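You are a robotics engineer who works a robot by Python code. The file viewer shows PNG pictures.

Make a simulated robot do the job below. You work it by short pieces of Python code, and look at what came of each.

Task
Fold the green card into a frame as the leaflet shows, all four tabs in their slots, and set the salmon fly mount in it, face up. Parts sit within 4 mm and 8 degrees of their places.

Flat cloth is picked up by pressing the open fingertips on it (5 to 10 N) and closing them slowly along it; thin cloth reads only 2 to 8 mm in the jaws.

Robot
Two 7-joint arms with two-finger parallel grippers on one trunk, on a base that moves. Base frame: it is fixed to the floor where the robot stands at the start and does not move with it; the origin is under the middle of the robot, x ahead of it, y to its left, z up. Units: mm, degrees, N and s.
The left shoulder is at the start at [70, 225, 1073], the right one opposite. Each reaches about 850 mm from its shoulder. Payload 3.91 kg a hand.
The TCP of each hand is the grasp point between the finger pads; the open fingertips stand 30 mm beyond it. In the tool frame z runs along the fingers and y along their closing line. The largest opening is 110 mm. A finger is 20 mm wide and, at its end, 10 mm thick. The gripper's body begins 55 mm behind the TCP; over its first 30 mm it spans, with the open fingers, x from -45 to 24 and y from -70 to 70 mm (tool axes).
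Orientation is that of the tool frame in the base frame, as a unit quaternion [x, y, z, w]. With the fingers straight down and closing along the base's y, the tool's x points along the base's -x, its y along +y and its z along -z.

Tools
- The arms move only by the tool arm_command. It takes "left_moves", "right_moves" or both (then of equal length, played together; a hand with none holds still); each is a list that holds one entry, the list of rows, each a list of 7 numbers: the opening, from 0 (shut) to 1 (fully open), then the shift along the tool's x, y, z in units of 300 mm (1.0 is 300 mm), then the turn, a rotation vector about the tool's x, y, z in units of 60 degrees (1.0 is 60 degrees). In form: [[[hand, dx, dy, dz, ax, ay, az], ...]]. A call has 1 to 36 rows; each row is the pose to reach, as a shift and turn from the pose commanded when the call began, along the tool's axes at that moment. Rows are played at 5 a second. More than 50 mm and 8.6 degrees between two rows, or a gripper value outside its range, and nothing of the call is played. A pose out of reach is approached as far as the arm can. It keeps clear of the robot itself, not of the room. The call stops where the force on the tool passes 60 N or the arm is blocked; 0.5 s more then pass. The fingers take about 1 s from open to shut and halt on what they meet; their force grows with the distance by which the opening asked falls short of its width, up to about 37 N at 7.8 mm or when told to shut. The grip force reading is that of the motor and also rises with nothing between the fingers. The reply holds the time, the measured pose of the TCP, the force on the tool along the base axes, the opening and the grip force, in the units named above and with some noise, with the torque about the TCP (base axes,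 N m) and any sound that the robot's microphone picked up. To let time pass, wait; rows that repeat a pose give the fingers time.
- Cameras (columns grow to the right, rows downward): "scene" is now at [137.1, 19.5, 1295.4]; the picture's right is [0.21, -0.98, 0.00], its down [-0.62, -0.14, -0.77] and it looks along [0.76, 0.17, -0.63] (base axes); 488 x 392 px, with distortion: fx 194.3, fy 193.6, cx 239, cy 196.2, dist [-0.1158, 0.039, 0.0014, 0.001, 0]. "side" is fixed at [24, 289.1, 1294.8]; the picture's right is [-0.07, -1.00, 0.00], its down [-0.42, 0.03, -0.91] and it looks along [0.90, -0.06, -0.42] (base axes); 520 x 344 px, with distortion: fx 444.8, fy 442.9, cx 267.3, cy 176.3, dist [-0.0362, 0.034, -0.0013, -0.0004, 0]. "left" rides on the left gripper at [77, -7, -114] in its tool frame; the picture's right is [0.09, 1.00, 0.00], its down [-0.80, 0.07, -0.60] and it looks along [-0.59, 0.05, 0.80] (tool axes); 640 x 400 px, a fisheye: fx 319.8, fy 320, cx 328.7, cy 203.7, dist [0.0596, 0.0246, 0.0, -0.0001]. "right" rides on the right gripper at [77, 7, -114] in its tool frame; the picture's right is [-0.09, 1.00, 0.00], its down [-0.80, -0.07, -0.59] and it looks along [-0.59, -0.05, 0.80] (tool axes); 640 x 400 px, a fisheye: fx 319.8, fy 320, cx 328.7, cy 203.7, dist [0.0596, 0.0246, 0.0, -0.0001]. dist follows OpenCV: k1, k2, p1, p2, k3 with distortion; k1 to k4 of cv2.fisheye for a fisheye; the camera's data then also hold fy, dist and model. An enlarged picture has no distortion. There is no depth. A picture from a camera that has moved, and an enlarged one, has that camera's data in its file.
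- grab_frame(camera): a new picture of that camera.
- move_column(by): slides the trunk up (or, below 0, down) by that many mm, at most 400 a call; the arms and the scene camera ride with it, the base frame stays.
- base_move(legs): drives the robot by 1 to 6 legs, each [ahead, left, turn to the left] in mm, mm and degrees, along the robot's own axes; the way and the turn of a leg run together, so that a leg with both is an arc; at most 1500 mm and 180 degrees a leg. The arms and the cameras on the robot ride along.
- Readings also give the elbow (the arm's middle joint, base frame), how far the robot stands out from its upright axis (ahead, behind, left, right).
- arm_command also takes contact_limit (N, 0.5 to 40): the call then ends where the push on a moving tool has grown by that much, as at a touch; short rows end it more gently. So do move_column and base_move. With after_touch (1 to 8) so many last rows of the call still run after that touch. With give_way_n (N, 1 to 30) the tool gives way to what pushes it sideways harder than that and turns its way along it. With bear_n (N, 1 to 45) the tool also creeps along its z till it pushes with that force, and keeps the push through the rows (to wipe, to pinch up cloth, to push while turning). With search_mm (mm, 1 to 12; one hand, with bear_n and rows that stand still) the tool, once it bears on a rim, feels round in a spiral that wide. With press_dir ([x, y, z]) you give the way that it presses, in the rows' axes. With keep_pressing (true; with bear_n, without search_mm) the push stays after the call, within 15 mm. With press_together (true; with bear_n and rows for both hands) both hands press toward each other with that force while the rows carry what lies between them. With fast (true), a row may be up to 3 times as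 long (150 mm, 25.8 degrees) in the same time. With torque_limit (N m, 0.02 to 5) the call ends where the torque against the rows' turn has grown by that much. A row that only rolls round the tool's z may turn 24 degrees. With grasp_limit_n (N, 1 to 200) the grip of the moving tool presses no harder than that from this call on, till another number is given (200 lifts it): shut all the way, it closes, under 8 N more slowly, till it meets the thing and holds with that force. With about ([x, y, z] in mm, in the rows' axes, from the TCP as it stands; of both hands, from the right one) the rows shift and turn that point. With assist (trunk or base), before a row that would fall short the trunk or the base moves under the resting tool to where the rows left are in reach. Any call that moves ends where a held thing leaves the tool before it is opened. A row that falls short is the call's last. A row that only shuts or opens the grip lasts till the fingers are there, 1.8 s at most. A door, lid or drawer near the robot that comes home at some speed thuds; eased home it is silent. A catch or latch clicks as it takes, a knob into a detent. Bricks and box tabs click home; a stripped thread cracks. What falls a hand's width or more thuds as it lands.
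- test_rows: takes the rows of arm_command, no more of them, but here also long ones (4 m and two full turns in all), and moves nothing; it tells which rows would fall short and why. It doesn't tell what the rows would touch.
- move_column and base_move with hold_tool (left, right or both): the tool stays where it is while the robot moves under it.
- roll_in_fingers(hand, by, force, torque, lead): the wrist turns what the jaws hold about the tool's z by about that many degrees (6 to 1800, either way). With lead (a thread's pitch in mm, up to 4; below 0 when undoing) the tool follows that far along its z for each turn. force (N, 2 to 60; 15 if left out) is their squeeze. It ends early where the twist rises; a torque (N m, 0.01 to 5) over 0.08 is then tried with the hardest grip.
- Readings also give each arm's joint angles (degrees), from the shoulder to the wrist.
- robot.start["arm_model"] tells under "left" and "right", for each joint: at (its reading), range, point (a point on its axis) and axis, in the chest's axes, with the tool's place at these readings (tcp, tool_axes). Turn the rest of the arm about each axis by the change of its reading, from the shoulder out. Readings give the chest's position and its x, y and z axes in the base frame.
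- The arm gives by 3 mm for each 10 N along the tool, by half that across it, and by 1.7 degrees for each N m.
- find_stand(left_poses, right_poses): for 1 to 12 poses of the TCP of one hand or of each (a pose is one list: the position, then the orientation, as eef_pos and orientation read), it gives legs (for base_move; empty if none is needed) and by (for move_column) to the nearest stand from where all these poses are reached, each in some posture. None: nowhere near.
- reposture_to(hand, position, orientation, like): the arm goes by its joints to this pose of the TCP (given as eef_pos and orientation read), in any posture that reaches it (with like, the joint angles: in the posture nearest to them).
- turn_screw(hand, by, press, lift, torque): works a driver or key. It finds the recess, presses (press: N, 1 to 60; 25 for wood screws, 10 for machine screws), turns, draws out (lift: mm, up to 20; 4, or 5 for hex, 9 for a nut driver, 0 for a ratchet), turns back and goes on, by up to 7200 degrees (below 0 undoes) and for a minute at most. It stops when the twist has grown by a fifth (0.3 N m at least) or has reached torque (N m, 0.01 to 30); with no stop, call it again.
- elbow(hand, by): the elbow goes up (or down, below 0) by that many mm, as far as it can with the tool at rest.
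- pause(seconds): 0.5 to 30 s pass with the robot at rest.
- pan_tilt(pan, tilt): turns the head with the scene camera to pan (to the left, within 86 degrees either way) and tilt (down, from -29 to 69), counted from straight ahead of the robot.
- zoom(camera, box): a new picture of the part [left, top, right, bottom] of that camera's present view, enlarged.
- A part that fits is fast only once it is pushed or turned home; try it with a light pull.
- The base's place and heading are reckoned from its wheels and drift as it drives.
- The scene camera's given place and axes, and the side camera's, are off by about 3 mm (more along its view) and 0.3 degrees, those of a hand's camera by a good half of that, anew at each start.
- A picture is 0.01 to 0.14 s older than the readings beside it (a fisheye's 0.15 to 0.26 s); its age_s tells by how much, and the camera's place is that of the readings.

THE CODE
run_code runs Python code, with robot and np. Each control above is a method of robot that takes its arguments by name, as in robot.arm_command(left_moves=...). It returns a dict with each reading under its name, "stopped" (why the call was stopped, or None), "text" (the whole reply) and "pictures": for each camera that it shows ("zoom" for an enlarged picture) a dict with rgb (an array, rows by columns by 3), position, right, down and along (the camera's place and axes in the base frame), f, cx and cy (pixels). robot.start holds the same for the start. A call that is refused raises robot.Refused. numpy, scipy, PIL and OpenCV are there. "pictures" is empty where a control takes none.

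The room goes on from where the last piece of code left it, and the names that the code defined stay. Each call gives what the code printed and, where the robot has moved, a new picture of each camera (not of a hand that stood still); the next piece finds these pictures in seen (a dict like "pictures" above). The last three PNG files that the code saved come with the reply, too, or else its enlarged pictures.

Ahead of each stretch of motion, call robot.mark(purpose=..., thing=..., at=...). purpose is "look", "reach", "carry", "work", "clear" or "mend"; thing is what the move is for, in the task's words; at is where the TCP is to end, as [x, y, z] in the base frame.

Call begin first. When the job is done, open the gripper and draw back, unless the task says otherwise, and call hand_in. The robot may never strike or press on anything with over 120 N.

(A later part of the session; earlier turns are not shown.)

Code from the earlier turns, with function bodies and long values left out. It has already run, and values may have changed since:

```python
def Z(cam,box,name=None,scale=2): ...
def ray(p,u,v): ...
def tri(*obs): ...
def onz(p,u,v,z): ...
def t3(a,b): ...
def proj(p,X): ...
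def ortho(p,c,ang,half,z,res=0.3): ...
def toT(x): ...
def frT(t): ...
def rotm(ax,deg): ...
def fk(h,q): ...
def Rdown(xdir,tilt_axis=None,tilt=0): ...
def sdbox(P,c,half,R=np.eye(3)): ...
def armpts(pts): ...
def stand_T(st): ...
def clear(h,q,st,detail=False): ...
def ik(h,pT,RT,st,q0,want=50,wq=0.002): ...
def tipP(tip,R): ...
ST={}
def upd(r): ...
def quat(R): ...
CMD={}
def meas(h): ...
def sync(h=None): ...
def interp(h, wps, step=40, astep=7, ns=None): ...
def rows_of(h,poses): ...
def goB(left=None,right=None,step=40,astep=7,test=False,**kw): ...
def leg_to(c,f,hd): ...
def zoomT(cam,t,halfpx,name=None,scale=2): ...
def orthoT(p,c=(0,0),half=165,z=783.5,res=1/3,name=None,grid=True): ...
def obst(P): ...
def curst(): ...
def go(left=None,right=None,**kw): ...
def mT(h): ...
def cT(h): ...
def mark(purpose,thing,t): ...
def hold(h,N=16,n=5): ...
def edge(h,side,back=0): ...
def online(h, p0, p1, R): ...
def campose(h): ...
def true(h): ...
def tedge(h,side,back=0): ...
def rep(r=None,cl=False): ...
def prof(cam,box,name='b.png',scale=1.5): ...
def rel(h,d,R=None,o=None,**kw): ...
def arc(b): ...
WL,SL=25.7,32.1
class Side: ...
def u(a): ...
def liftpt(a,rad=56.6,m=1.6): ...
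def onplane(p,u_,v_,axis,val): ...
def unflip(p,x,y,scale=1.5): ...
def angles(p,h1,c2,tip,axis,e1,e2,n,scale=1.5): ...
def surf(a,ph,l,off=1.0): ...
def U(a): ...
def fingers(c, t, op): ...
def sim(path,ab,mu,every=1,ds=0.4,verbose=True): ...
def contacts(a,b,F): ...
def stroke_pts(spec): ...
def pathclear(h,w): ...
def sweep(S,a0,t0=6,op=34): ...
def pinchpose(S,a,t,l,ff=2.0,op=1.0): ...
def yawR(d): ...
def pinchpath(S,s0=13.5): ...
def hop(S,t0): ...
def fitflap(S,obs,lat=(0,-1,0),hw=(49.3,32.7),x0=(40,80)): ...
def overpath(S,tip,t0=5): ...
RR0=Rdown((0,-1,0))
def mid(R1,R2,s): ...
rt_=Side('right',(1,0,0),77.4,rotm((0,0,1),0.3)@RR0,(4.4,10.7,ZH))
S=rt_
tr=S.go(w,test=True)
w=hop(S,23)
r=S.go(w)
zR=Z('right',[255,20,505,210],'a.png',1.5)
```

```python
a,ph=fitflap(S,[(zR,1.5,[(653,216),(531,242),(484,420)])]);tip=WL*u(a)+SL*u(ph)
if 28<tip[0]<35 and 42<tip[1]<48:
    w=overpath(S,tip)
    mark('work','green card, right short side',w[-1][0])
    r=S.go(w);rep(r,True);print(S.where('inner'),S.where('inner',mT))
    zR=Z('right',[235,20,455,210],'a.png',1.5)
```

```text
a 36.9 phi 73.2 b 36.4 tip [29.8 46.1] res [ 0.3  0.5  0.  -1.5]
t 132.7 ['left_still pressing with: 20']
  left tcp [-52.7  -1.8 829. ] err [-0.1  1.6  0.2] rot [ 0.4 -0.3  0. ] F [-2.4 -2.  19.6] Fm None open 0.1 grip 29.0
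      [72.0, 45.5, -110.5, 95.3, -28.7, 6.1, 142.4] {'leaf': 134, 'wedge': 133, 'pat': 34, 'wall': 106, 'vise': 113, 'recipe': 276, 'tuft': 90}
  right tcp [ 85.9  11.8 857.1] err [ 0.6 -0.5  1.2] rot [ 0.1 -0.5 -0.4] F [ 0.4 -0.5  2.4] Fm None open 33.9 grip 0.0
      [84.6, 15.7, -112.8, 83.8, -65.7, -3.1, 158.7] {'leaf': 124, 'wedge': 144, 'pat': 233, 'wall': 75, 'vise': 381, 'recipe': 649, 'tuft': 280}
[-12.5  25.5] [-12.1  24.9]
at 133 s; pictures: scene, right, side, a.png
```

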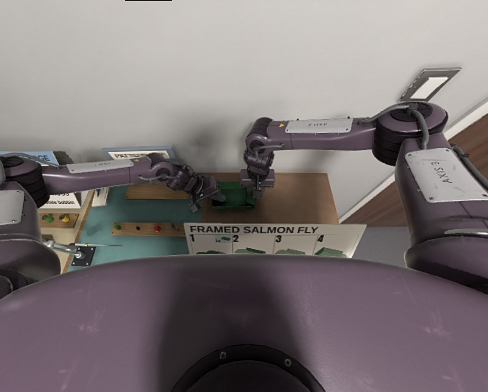

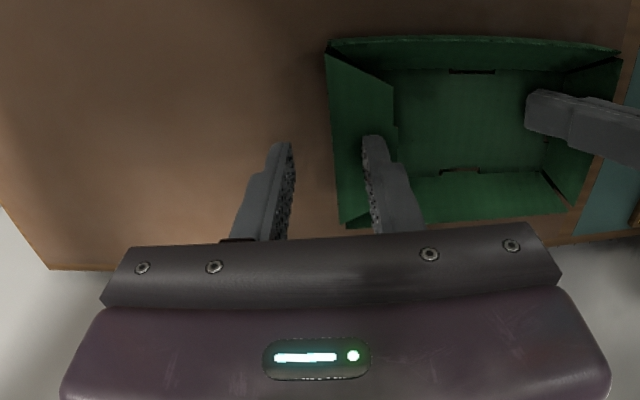

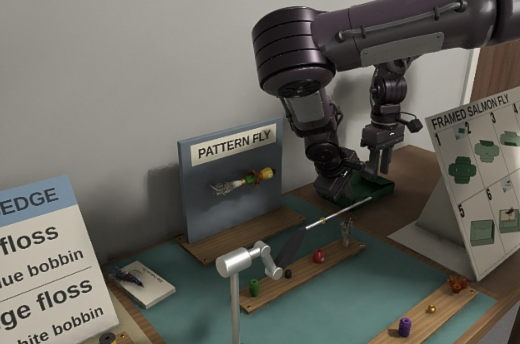

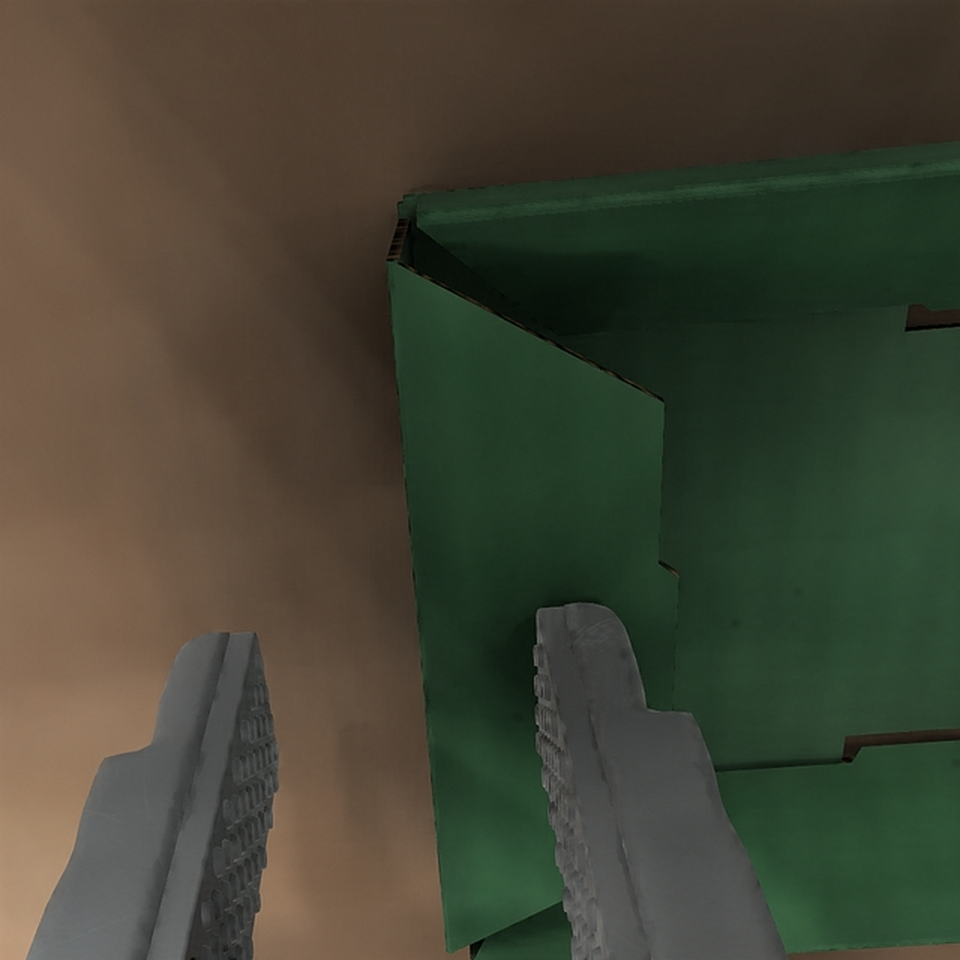

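```python
a,ph=fitflap(S,[(zR,1.5,[(405,221),(393,262),(664,402)])],x0=(85,178))
w=[S.pose(surf(a,ph,13.7,0),0,o,'inner') for a,ph,o in ((85,188,30),(84,199,25),(83,209,20),(82,218,15),(82,223,15))]
mark('work','green card, right tab',w[-1][0])
r=S.go(w);rep(r);print(S.where('inner'),S.where('inner',mT))
zR=Z('right',[235,20,435,210],'a.png',1.5);zL=Z('left',[130,10,290,190],'b.png',1.5)
```

```text
a 87.5 phi 176.5 b 89.1 tip [-30.9  27.6] res [-0.3  2.   0.4 -0.1]
t 133.9 ['left_still pressing with: 20']
  left tcp [-52.7  -1.8 828.9] err [-0.   1.6  0.1] rot [ 0.4 -0.4  0. ] F [-2.9 -2.6 20.2] Fm None open 0.1 grip 28.5
  right tcp [ 82.5  11.3 848.2] err [ 0.6 -0.9  1.7] rot [ 0.  -0.6 -0.1] F [-0.1  0.4  2.3] Fm None open 15.1 grip 0.2
[-6.4 16.1] [-6.3 17.4]
at 134 s; pictures: scene, right, side, a.png, b.png
```

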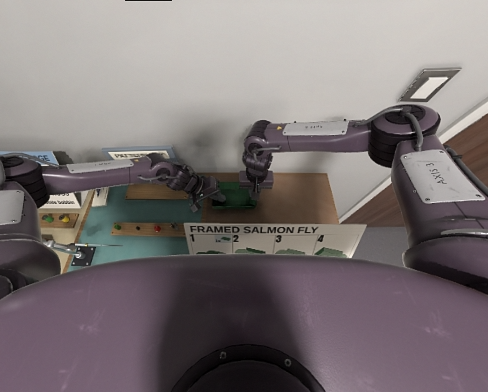

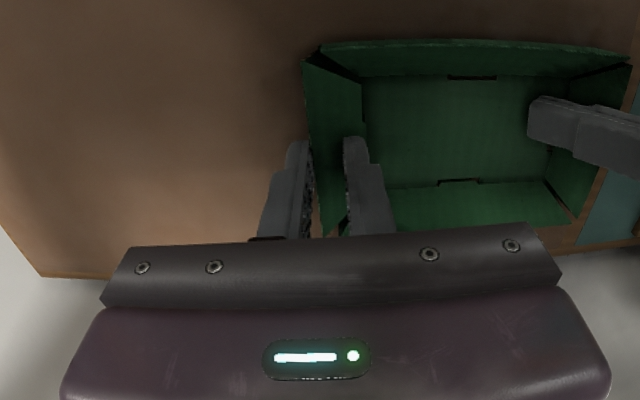

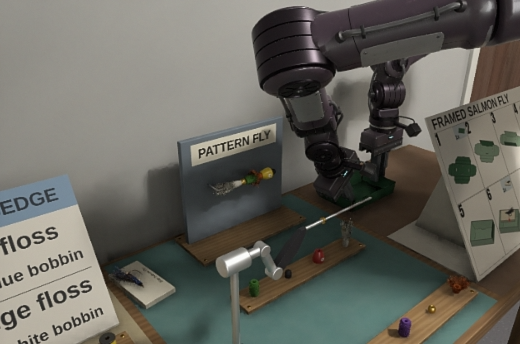

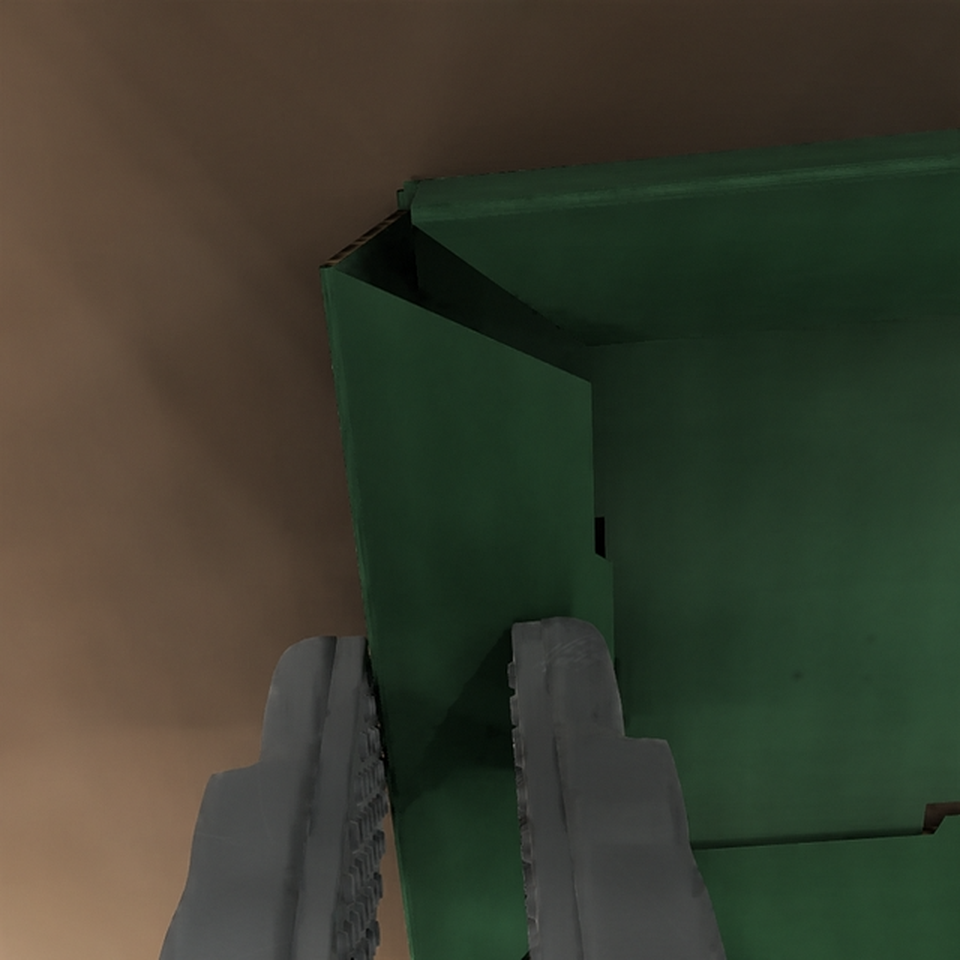

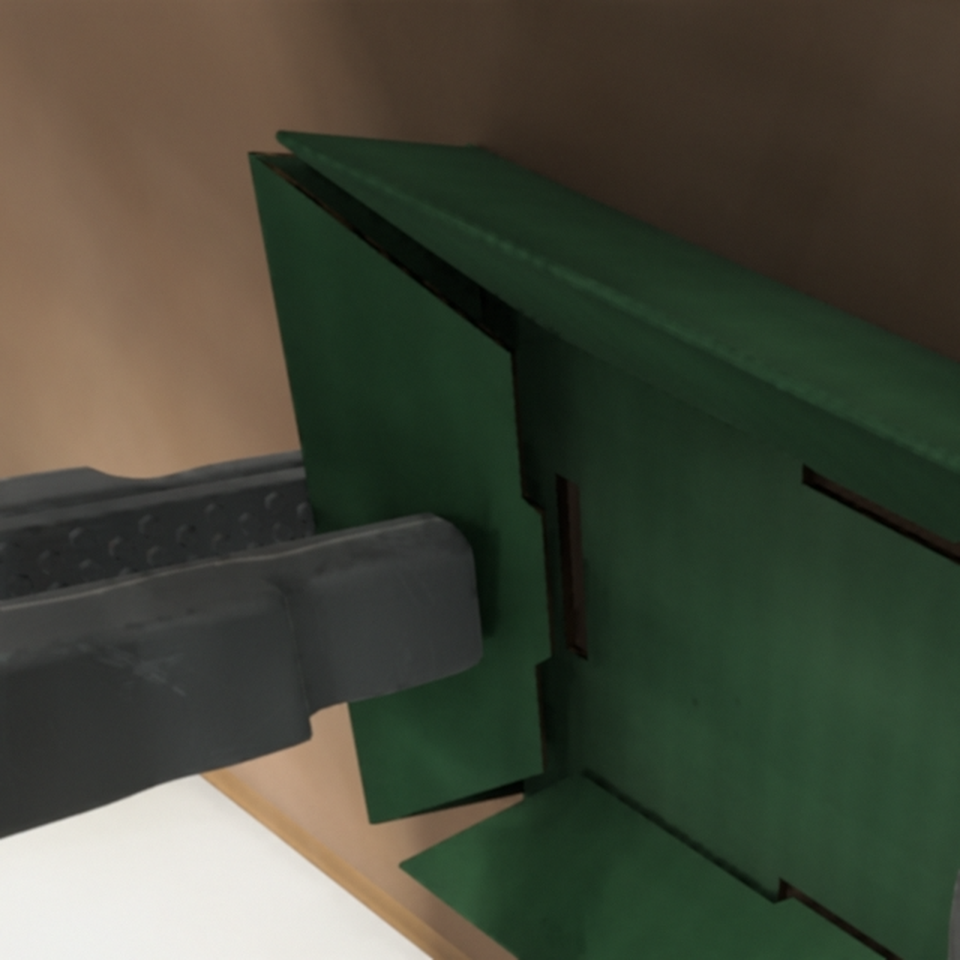

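```python
a,ph=fitflap(S,[(zR,1.5,[(406,211),(328,266),(591,382)])],x0=(75,215))
m=S.where('mid')
w=[S.pose(m+d,0,o,'mid') for d,o in (((-0.3,-0.4),9.5),((-1.5,-1.3),9.5),((-3.1,-2.4),9.5),((-4.6,-3.5),9.5))]
mark('work','green card, right tab',w[-1][0])
r=S.go(w);rep(r);print(S.where('inner'),S.where('inner',mT))
zR=Z('right',[235,20,435,210],'a.png',1.5);zL=Z('left',[130,10,290,190],'b.png',1.5)
```

```text
a 74.8 phi 210.1 b 135.3 tip [-21.    8.7] res [-0.3  2.1  0.4 -1.1]
t 136.1 ['left_still pressing with: 20', 'heard: click']
  left tcp [-52.7  -1.8 828.9] err [-0.   1.6  0.1] rot [ 0.3 -0.3  0. ] F [-2.9 -2.1 20.7] Fm None open 0.1 grip 28.9
  right tcp [ 77.7  12.8 843.3] err [0.5 0.6 0.3] rot [ 0.1 -0.1 -0.3] F [ 0.5 -0.4 -0.2] Fm None open 11.2 grip 7.8
[-8.3 12.6] [-9.3 12.9]
at 136 s; pictures: scene, right, side, a.png, b.png
```

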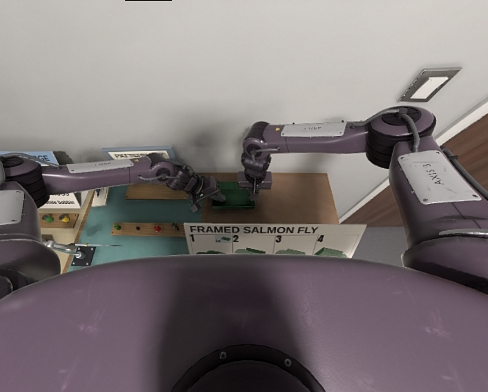

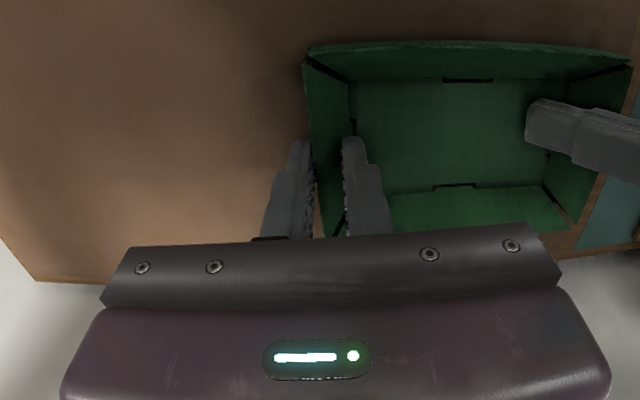

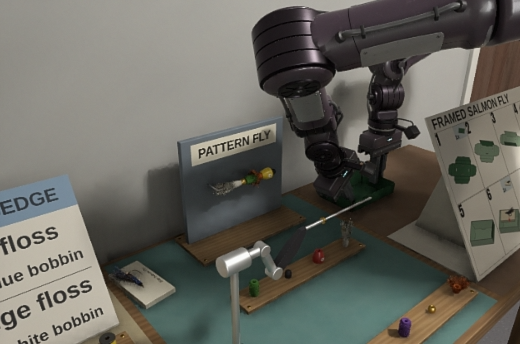

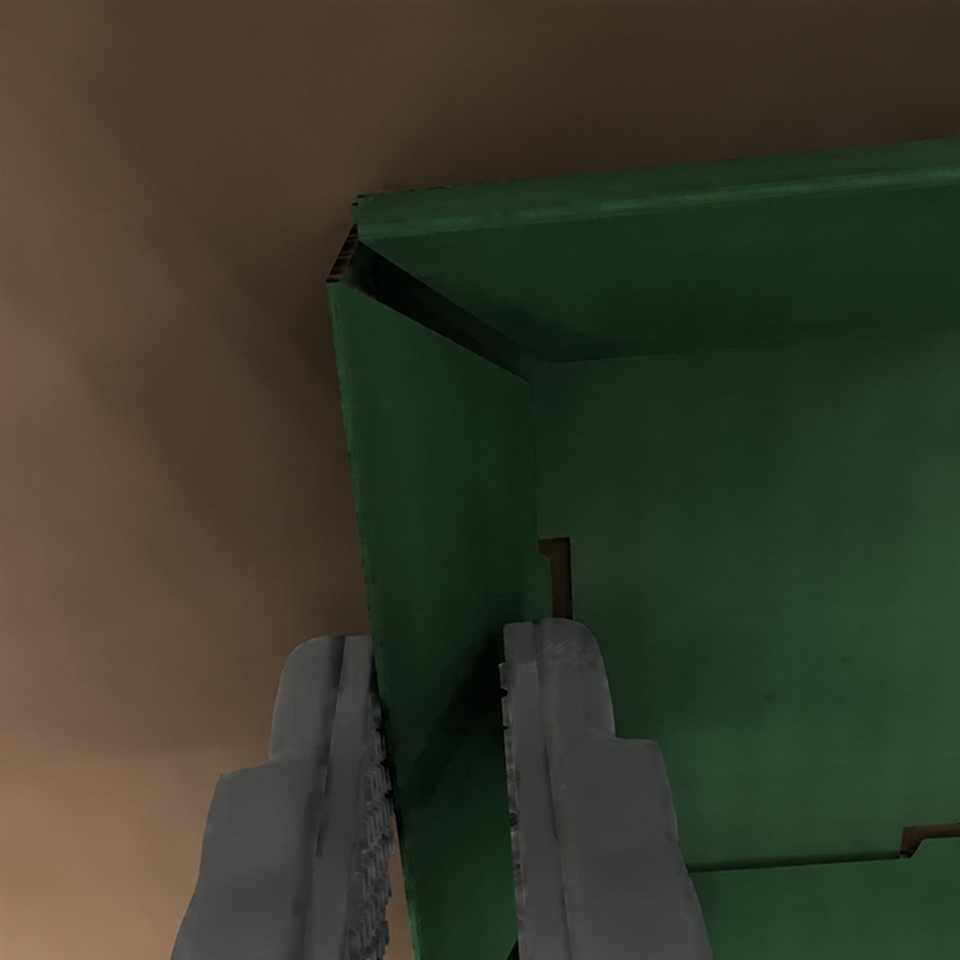

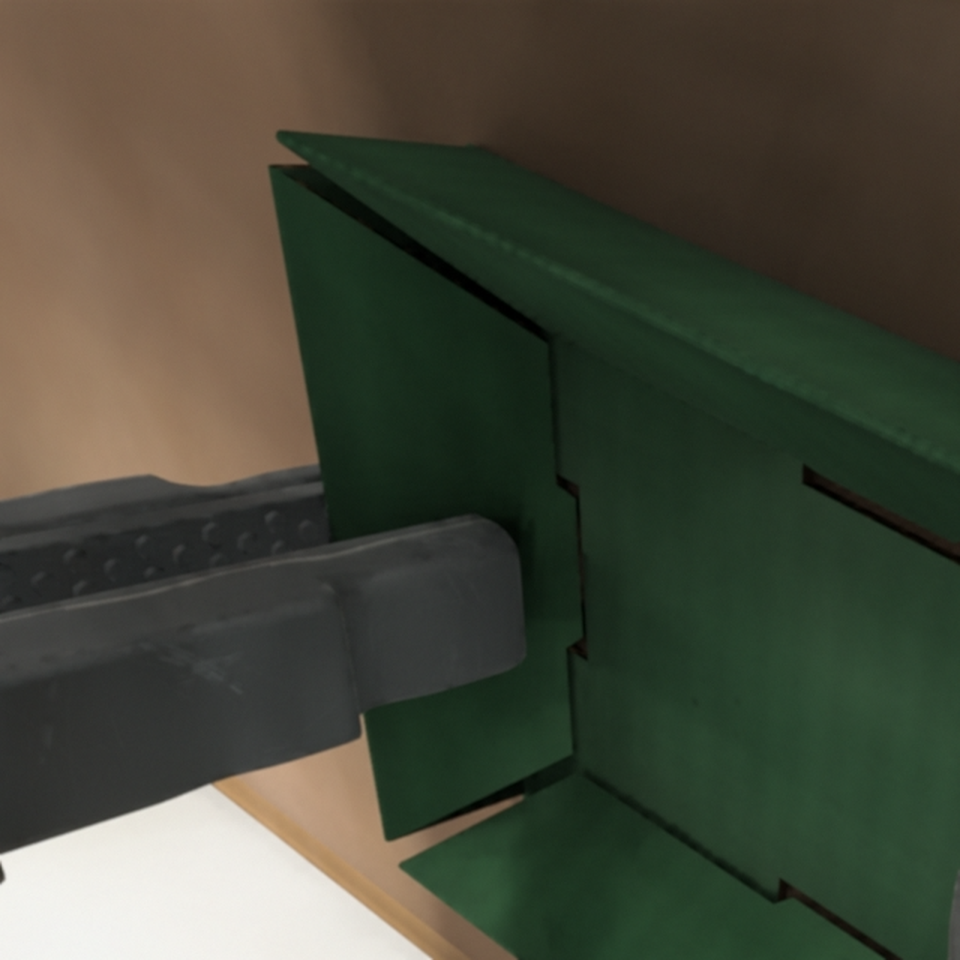

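```python
sync('left');pl,Rl_=cT('left')
wr=[S.pose(p,0,o,'mid') for p,o in (((-3.5,12.8),26),((-3.5,13),26),((-3.5,15),26),((-3.5,24),26),((-3,38),26),((5,55),26))]
wl=[(pl+d,Rl_,0) for d in ((0,0,1),(0,0,3),(0,0,7),(0,0,18),(0,0,36),(-2,-2,58))]
mark('clear','green card',wr[-1][0])
r=go(wl,wr);rep(r,True)
p1=(mT('left')[0]+true('left')[0])/2;CMD['left']=(frT(p1),meas('left')[1])
zS=Z('scene',[50,140,150,220],'a.png',2);zR=Z('right',[290,10,600,210],'b.png',1.5)
```

```text
t 139.4 []
  left tcp [-53.2  -5.2 879.7] err [ 1.1 -0.2 -7.1] rot [-0.   0.5  0.2] F [ 0.3 -0.7  0.8] Fm None open 0.1 grip 28.7
      [76.7, 49.9, -107.1, 103.3, -35.5, 4.7, 146.2] {'leaf': 133, 'wedge': 131, 'pat': 39, 'wall': 108, 'vise': 139, 'recipe': 282, 'tuft': 119}
  right tcp [ 86.6  10.3 885.1] err [ 0.8 -1.9 -0.3] rot [ 0.1 -0.4 -0.3] F [ 0.8 -0.2 -0.6] Fm None open 25.9 grip 0.0
      [86.8, 17.8, -109.8, 88.0, -69.3, -2.8, 160.4] {'leaf': 132, 'wedge': 145, 'pat': 235, 'wall': 77, 'vise': 383, 'recipe': 651, 'tuft': 290}
at 139 s; pictures: scene, right, left, side, a.png, b.png
```

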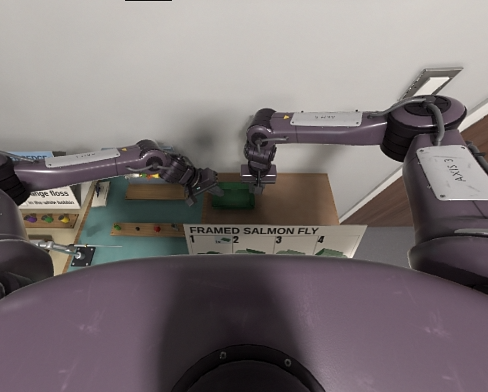

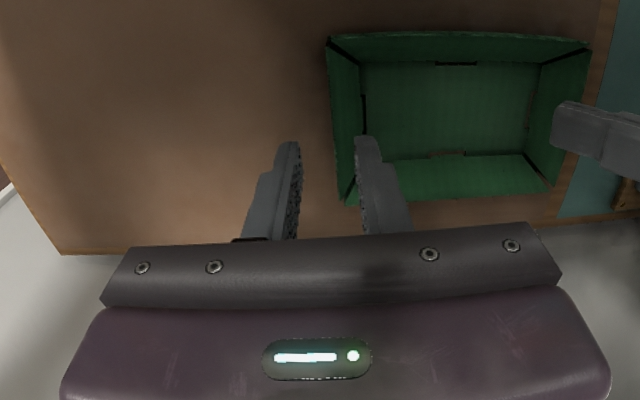

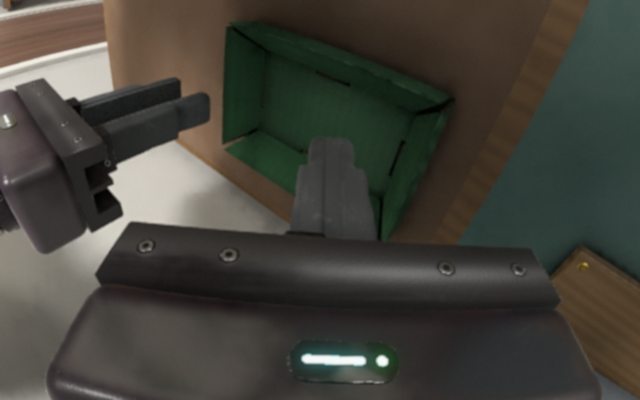

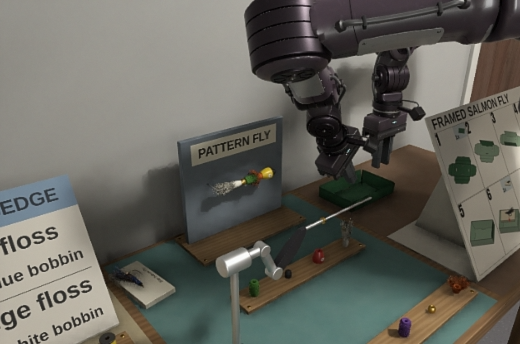

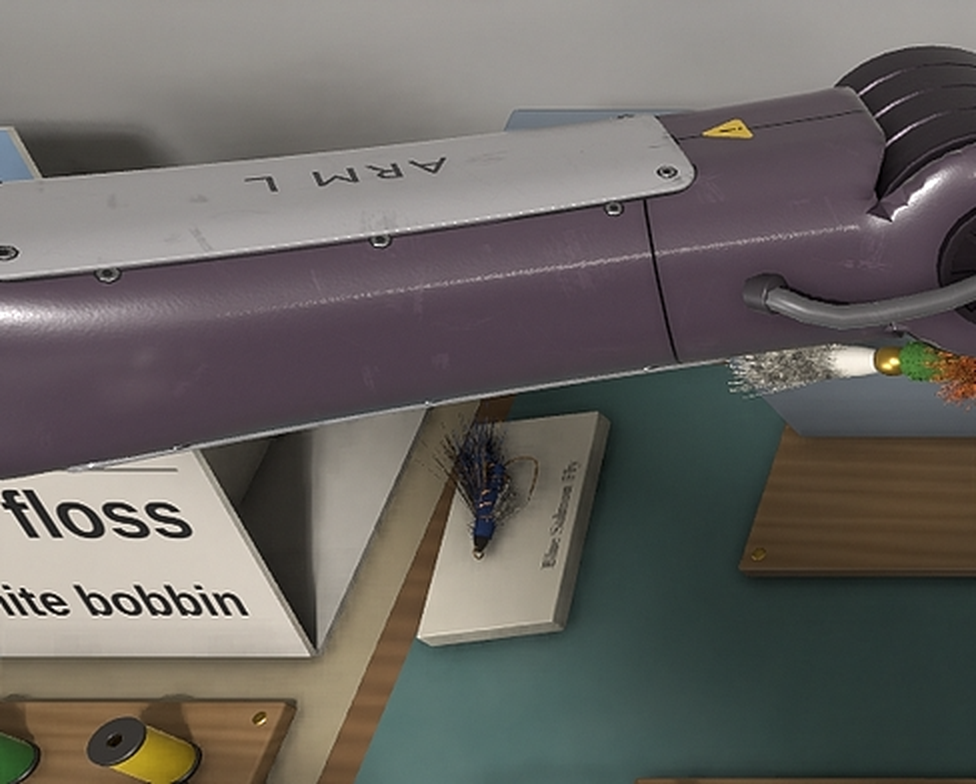

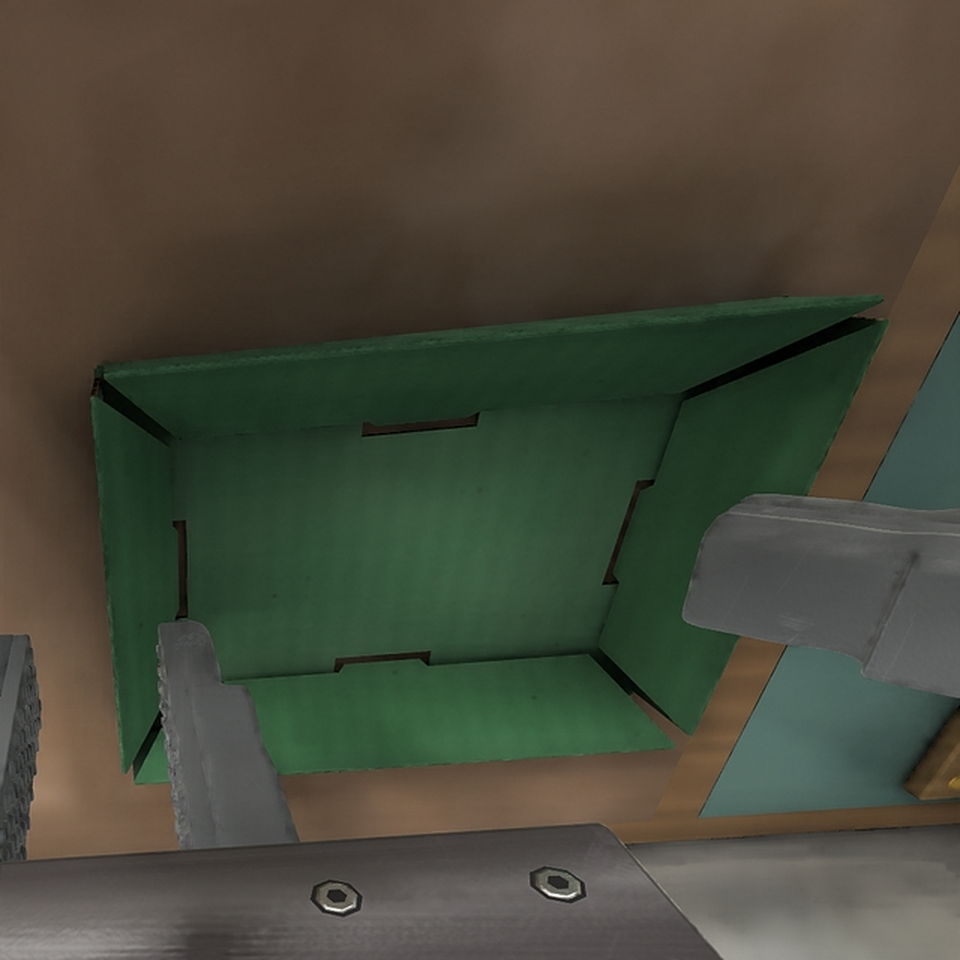

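```python
import inspect
p=robot.grab_frame(camera='scene')['pictures']['scene']
from PIL import Image
Image.fromarray(p['rgb']).resize((1464,1176),Image.LANCZOS).save('sc.png')
print(cT('left'),cT('right'))
```

```text
(array([-54.3,  -4.9, 880.5]), array([[ 0.1, -0.8,  0.6],
       [-1. , -0.1,  0.1],
       [ 0. , -0.6, -0.8]])) (array([ 85.8,  12.2, 885.4]), array([[ 0., -1.,  0.],
       [-1., -0.,  0.],
       [ 0.,  0., -1.]]))
at 139 s; pictures: sc.png
```

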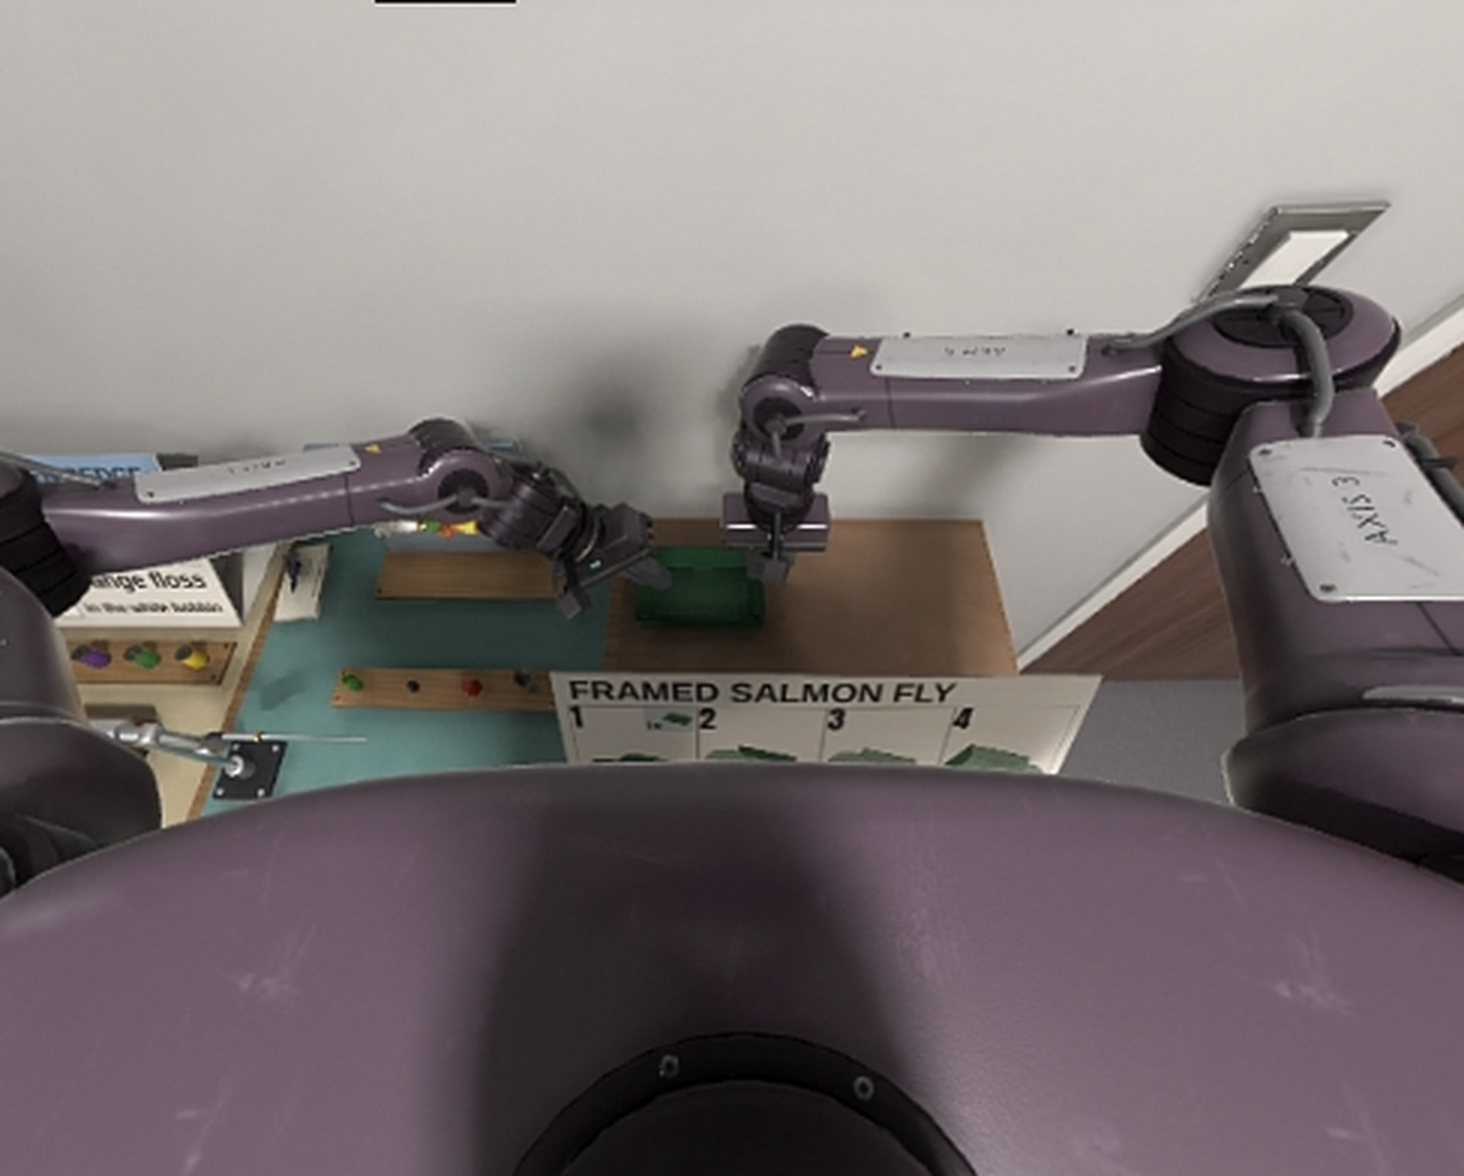

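```python
zS=Z('scene',[50,140,150,220],'zS.png',2)
print(zS['rgb'].shape)
for n,(u,v),z in [('NL',(418,635),811),('NR',(553,622),811),('FR',(600,411),811),('board',(314,657),800)]:
    print(n,onplane(zS,u/2,v/2,2,z))
pl=robot.grab_frame(camera='left')['pictures']['left'];Image.fromarray(pl['rgb']).resize((1280,800),Image.LANCZOS).save('l.png')
pr=robot.grab_frame(camera='right')['pictures']['right'];Image.fromarray(pr['rgb']).resize((1280,800),Image.LANCZOS).save('r.png')
```

```text
(392, 488, 3)
NL [-553.6  -35.   811. ]
NR [-496.3  -28.5  811. ]
FR [-511.9   81.9  811. ]
board [-605.6  -40.9  800. ]
at 139 s; pictures: zS.png, l.png, r.png
```

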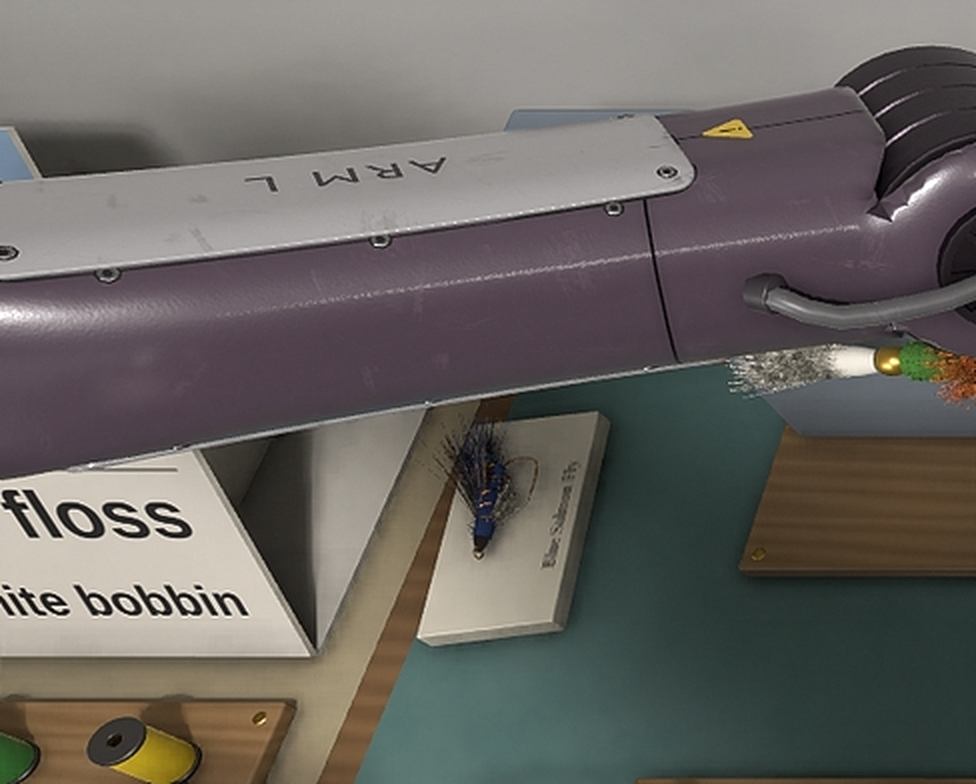

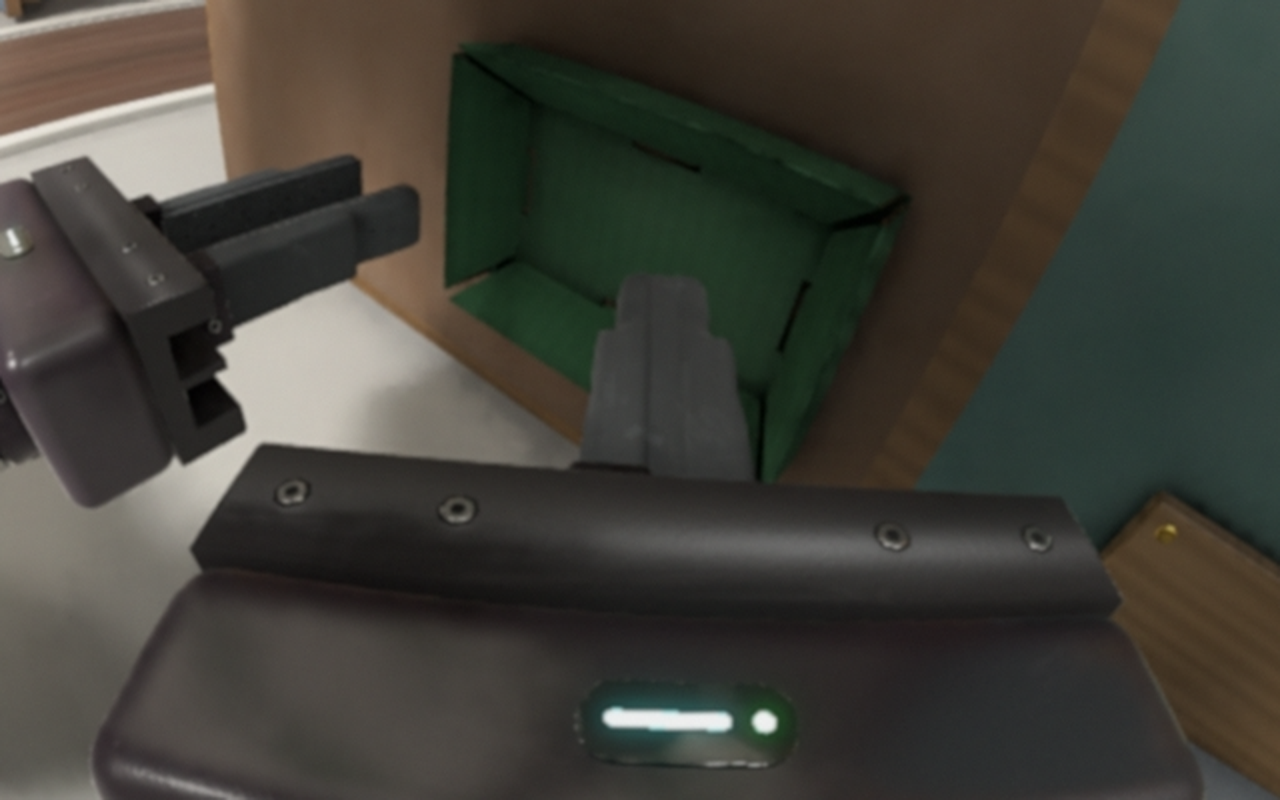

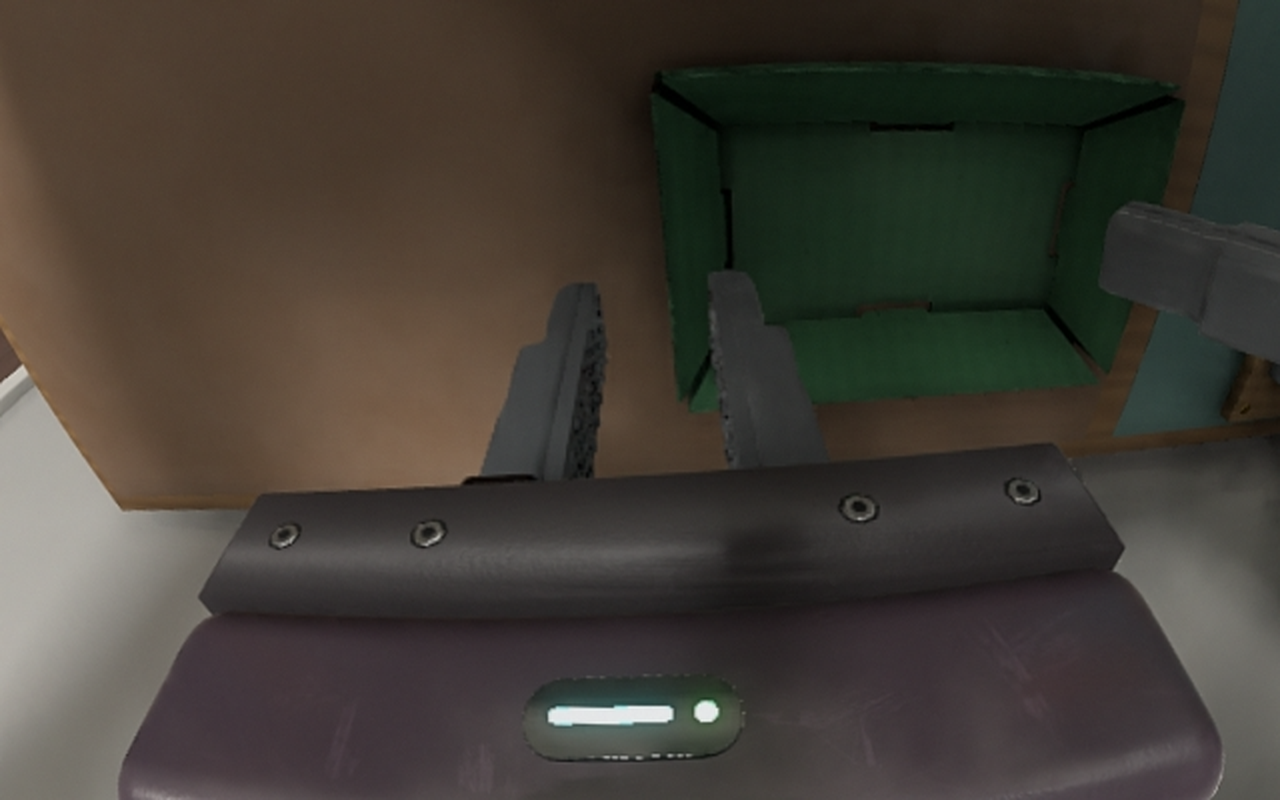

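```python
for uv in [(314,657),(200,452),(428,408)]:
    print(onplane(zS,uv[0]/2,uv[1]/2,0,-605.6), onplane(zS,uv[0]/2,uv[1]/2,2,800))
a=onplane(zS,157,328.5,0,-605.6);b=onplane(zS,100,226,0,-605.6)
d=(b-a)/np.linalg.norm(b-a);print(d,np.degrees(np.arctan2(d[1],d[2])))
edge=np.array([a+d*s for s in np.linspace(0,240,100)])
C=np.array([-532.7,23.4,806])
def Rpick(th,yaw=8): 
    return rotm((0,0,1),yaw)@rotm((1,0,0),th)@yawR(90)
def boxd(P,lo,hi):
    lo=np.array(lo);hi=np.array(hi);q=np.maximum(lo-P,P-hi);return np.linalg.norm(np.maximum(q,0),axis=1)+np.minimum(q.max(1),0)
face=np.concatenate([edge+[-k,0,0] for k in (0,3,6,10,15,20)])
for th in (0,10,15,20,25,30,35):
  o=[]
  for off in (0,8,15):
    R=Rpick(th);tip=C+rotm((0,0,1),8)@[0,-off,0];tcp=tip-30*R[:,2]
    P=(face-tcp)@R
    o.append((round(boxd(P,(-45,-70,-85),(24,70,-55)).min(),1),round(boxd(P,(-45,-72,-140),(35,72,-85)).min(),1)))
  print(th,Rpick(th)[:,2],o)
zg=zoomT('scene',(86,11,960),30,'zg.png',2)
```

```text
[-605.6  -40.9  800. ] [-605.6  -40.9  800. ]
[-605.6   11.9  888.9] [-703.5   65.2  800. ]
[-605.6   91.   798.9] [-604.5   90.3  800. ]
[0.  0.5 0.9] 30.67630253339411
0 [ 0.  0. -1.] [(np.float64(1.2), np.float64(-4.1)), (np.float64(1.2), np.float64(-3.1)), (np.float64(1.2), np.float64(-2.2))]
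10 [-0.   0.2 -1. ] [(np.float64(0.8), np.float64(-1.5)), (np.float64(1.2), np.float64(4.1)), (np.float64(2.0), np.float64(10.3))]
15 [-0.   0.3 -1. ] [(np.float64(1.3), np.float64(7.3)), (np.float64(2.2), np.float64(14.2)), (np.float64(2.8), np.float64(20.2))]
20 [-0.   0.3 -0.9] [(np.float64(2.2), np.float64(16.9)), (np.float64(3.1), np.float64(23.8)), (np.float64(7.4), np.float64(29.8))]
25 [-0.1  0.4 -0.9] [(np.float64(3.2), np.float64(26.1)), (np.float64(8.8), np.float64(33.0)), (np.float64(14.7), np.float64(39.0))]
30 [-0.1  0.5 -0.9] [(np.float64(9.2), np.float64(34.7)), (np.float64(15.9), np.float64(41.6)), (np.float64(21.9), np.float64(47.7))]
35 [-0.1  0.6 -0.8] [(np.float64(15.9), np.float64(42.8)), (np.float64(22.7), np.float64(49.7)), (np.float64(28.7), np.float64(55.7))]
at 139 s; pictures: zg.png
```

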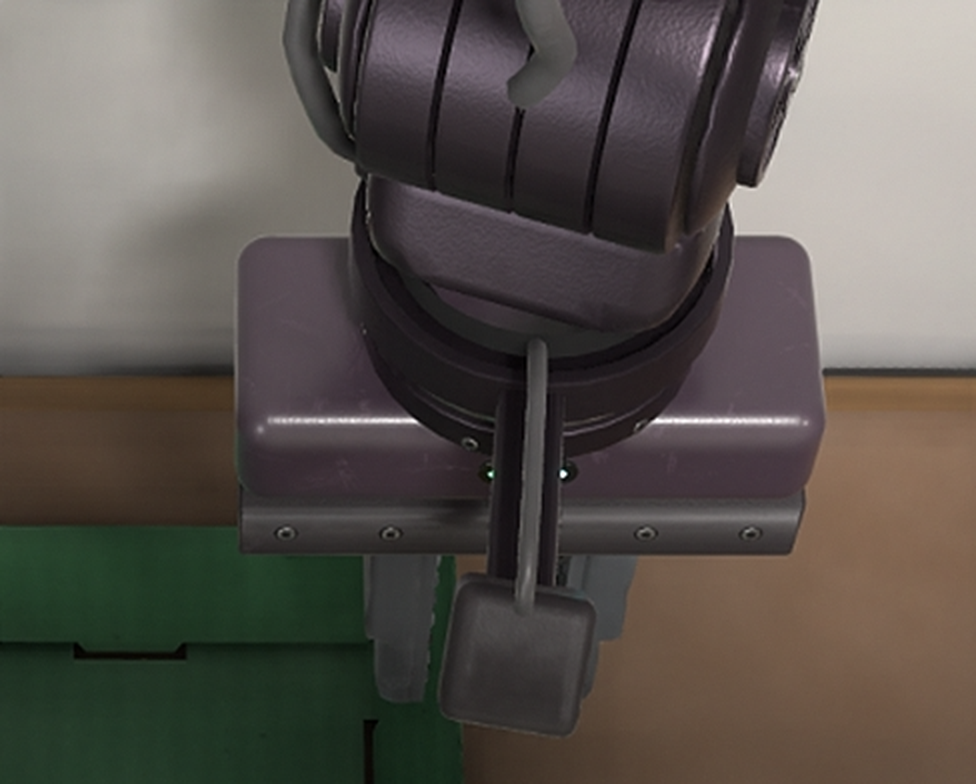

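```python
RP=Rpick(25)
R0=cT('left')[1]
tipG=np.array([-540.5,10.1,806.]);G=tipG-30*RP[:,2];PRE=G-55*RP[:,2]
wl=[((-115,-35,925),mid(R0,RP,.25),20),((-290,-50,950),mid(R0,RP,.65),50),((-470,-48,930),mid(R0,RP,.95),76),(PRE,RP,76)]
pr0=cT('right')[0];PK=np.array([200,0,930.])
wr=[(pr0+[30,-3,25],RR0,26),(pr0+[80,-8,42],RR0,26),(PK,RR0,26),(PK,RR0,26)]
RPL=rotm((0,0,1),-98)@RP
def pc2(h,w):
    q=np.array(ST[h+'_joint angles'])
    for p,R,o in w:
        q,e,c=ik(h,np.array(p,float),R,curst(),q,want=-1000);print(np.round(p),round(float(e),1),np.round(q),clear(h,q,curst(),True))
pc2('left',wl+[(G,RP,76),(PRE,RP,60),((-450,-50,920),rotm((0,0,1),-15)@RP,60),((-280,-50,930),rotm((0,0,1),-45)@RP,60),((-100,-25,910),rotm((0,0,1),-85)@RP,60),((-25,9,880),RPL,60),((-21,9,840),RPL,60)])
pc2('right',wr)
print(go(left=wl,right=wr,test=True)['text'])
```

```text
[-115  -35  925] 0.0 [  84.   62. -108.  118.  -44.   -5.  147.] {'leaf': 104, 'wedge': 128, 'pat': 76, 'wall': 150, 'vise': 141, 'recipe': 307, 'tuft': 129}
[-290  -50  950] 0.0 [  88.   89. -105.  123.  -54.  -10.  127.] {'leaf': 178, 'wedge': 234, 'pat': 116, 'wall': 184, 'vise': 95, 'recipe': 271, 'tuft': 170}
[-470  -48  930] 0.0 [  84.  100. -106.  107.  -45.   -9.  101.] {'leaf': 226, 'wedge': 277, 'pat': 123, 'wall': 195, 'vise': 75, 'recipe': 131, 'tuft': 251}
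[-536.  -25.  883.] 0.0 [  80.   92. -111.   90.  -34.   -2.   95.] {'leaf': 226, 'wedge': 277, 'pat': 123, 'wall': 175, 'vise': 70, 'recipe': 65, 'tuft': 283}
[-539.   -2.  833.] 0.0 [  74.   82. -114.   80.  -25.    1.   99.] {'leaf': 226, 'wedge': 277, 'pat': 106, 'wall': 152, 'vise': 64, 'recipe': 49, 'tuft': 274}
[-536.  -25.  883.] 0.0 [  78.   92. -109.   90.  -34.   -2.   95.] {'leaf': 226, 'wedge': 277, 'pat': 123, 'wall': 175, 'vise': 70, 'recipe': 65, 'tuft': 283}
[-450  -50  920] 0.0 [  80.  100. -105.  108.  -40.   -5.   87.] {'leaf': 226, 'wedge': 277, 'pat': 124, 'wall': 200, 'vise': 67, 'recipe': 139, 'tuft': 237}
[-280  -50  930] 0.0 [  80.   90. -104.  122.  -44.   -8.   78.] {'leaf': 178, 'wedge': 227, 'pat': 114, 'wall': 189, 'vise': 82, 'recipe': 265, 'tuft': 148}
[-100  -25  910] 0.0 [  81.   56. -105.  112.  -48.   -2.   64.] {'leaf': 116, 'wedge': 129, 'pat': 60, 'wall': 131, 'vise': 156, 'recipe': 293, 'tuft': 128}
[-25   9 880] 0.0 [  79.   37. -105.   95.  -48.    3.   56.] {'leaf': 148, 'wedge': 143, 'pat': 56, 'wall': 80, 'vise': 168, 'recipe': 297, 'tuft': 160}
[-21   9 840] 0.0 [  75.   34. -107.   90.  -44.    3.   53.] {'leaf': 135, 'wedge': 142, 'pat': 46, 'wall': 80, 'vise': 150, 'recipe': 294, 'tuft': 142}
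[116.   9. 910.] 0.0 [  89.   24. -109.   93.  -71.   -1.  159.] {'leaf': 141, 'wedge': 149, 'pat': 266, 'wall': 78, 'vise': 410, 'recipe': 683, 'tuft': 325}
[166.   4. 927.] 0.0 [  92.   33. -110.  100.  -72.   -1.  156.] {'leaf': 153, 'wedge': 150, 'pat': 318, 'wall': 84, 'vise': 453, 'recipe': 734, 'tuft': 373}
[200.   0. 930.] 0.0 [  93.   39. -111.  102.  -72.   -1.  153.] {'leaf': 149, 'wedge': 147, 'pat': 352, 'wall': 88, 'vise': 482, 'recipe': 768, 'tuft': 402}
[200.   0. 930.] 0.0 [  93.   39. -111.  102.  -72.   -1.  153.] {'leaf': 149, 'wedge': 147, 'pat': 352, 'wall': 88, 'vise': 482, 'recipe': 768, 'tuft': 402}
every row is in reach
at 139 s; pictures: scene, side
```

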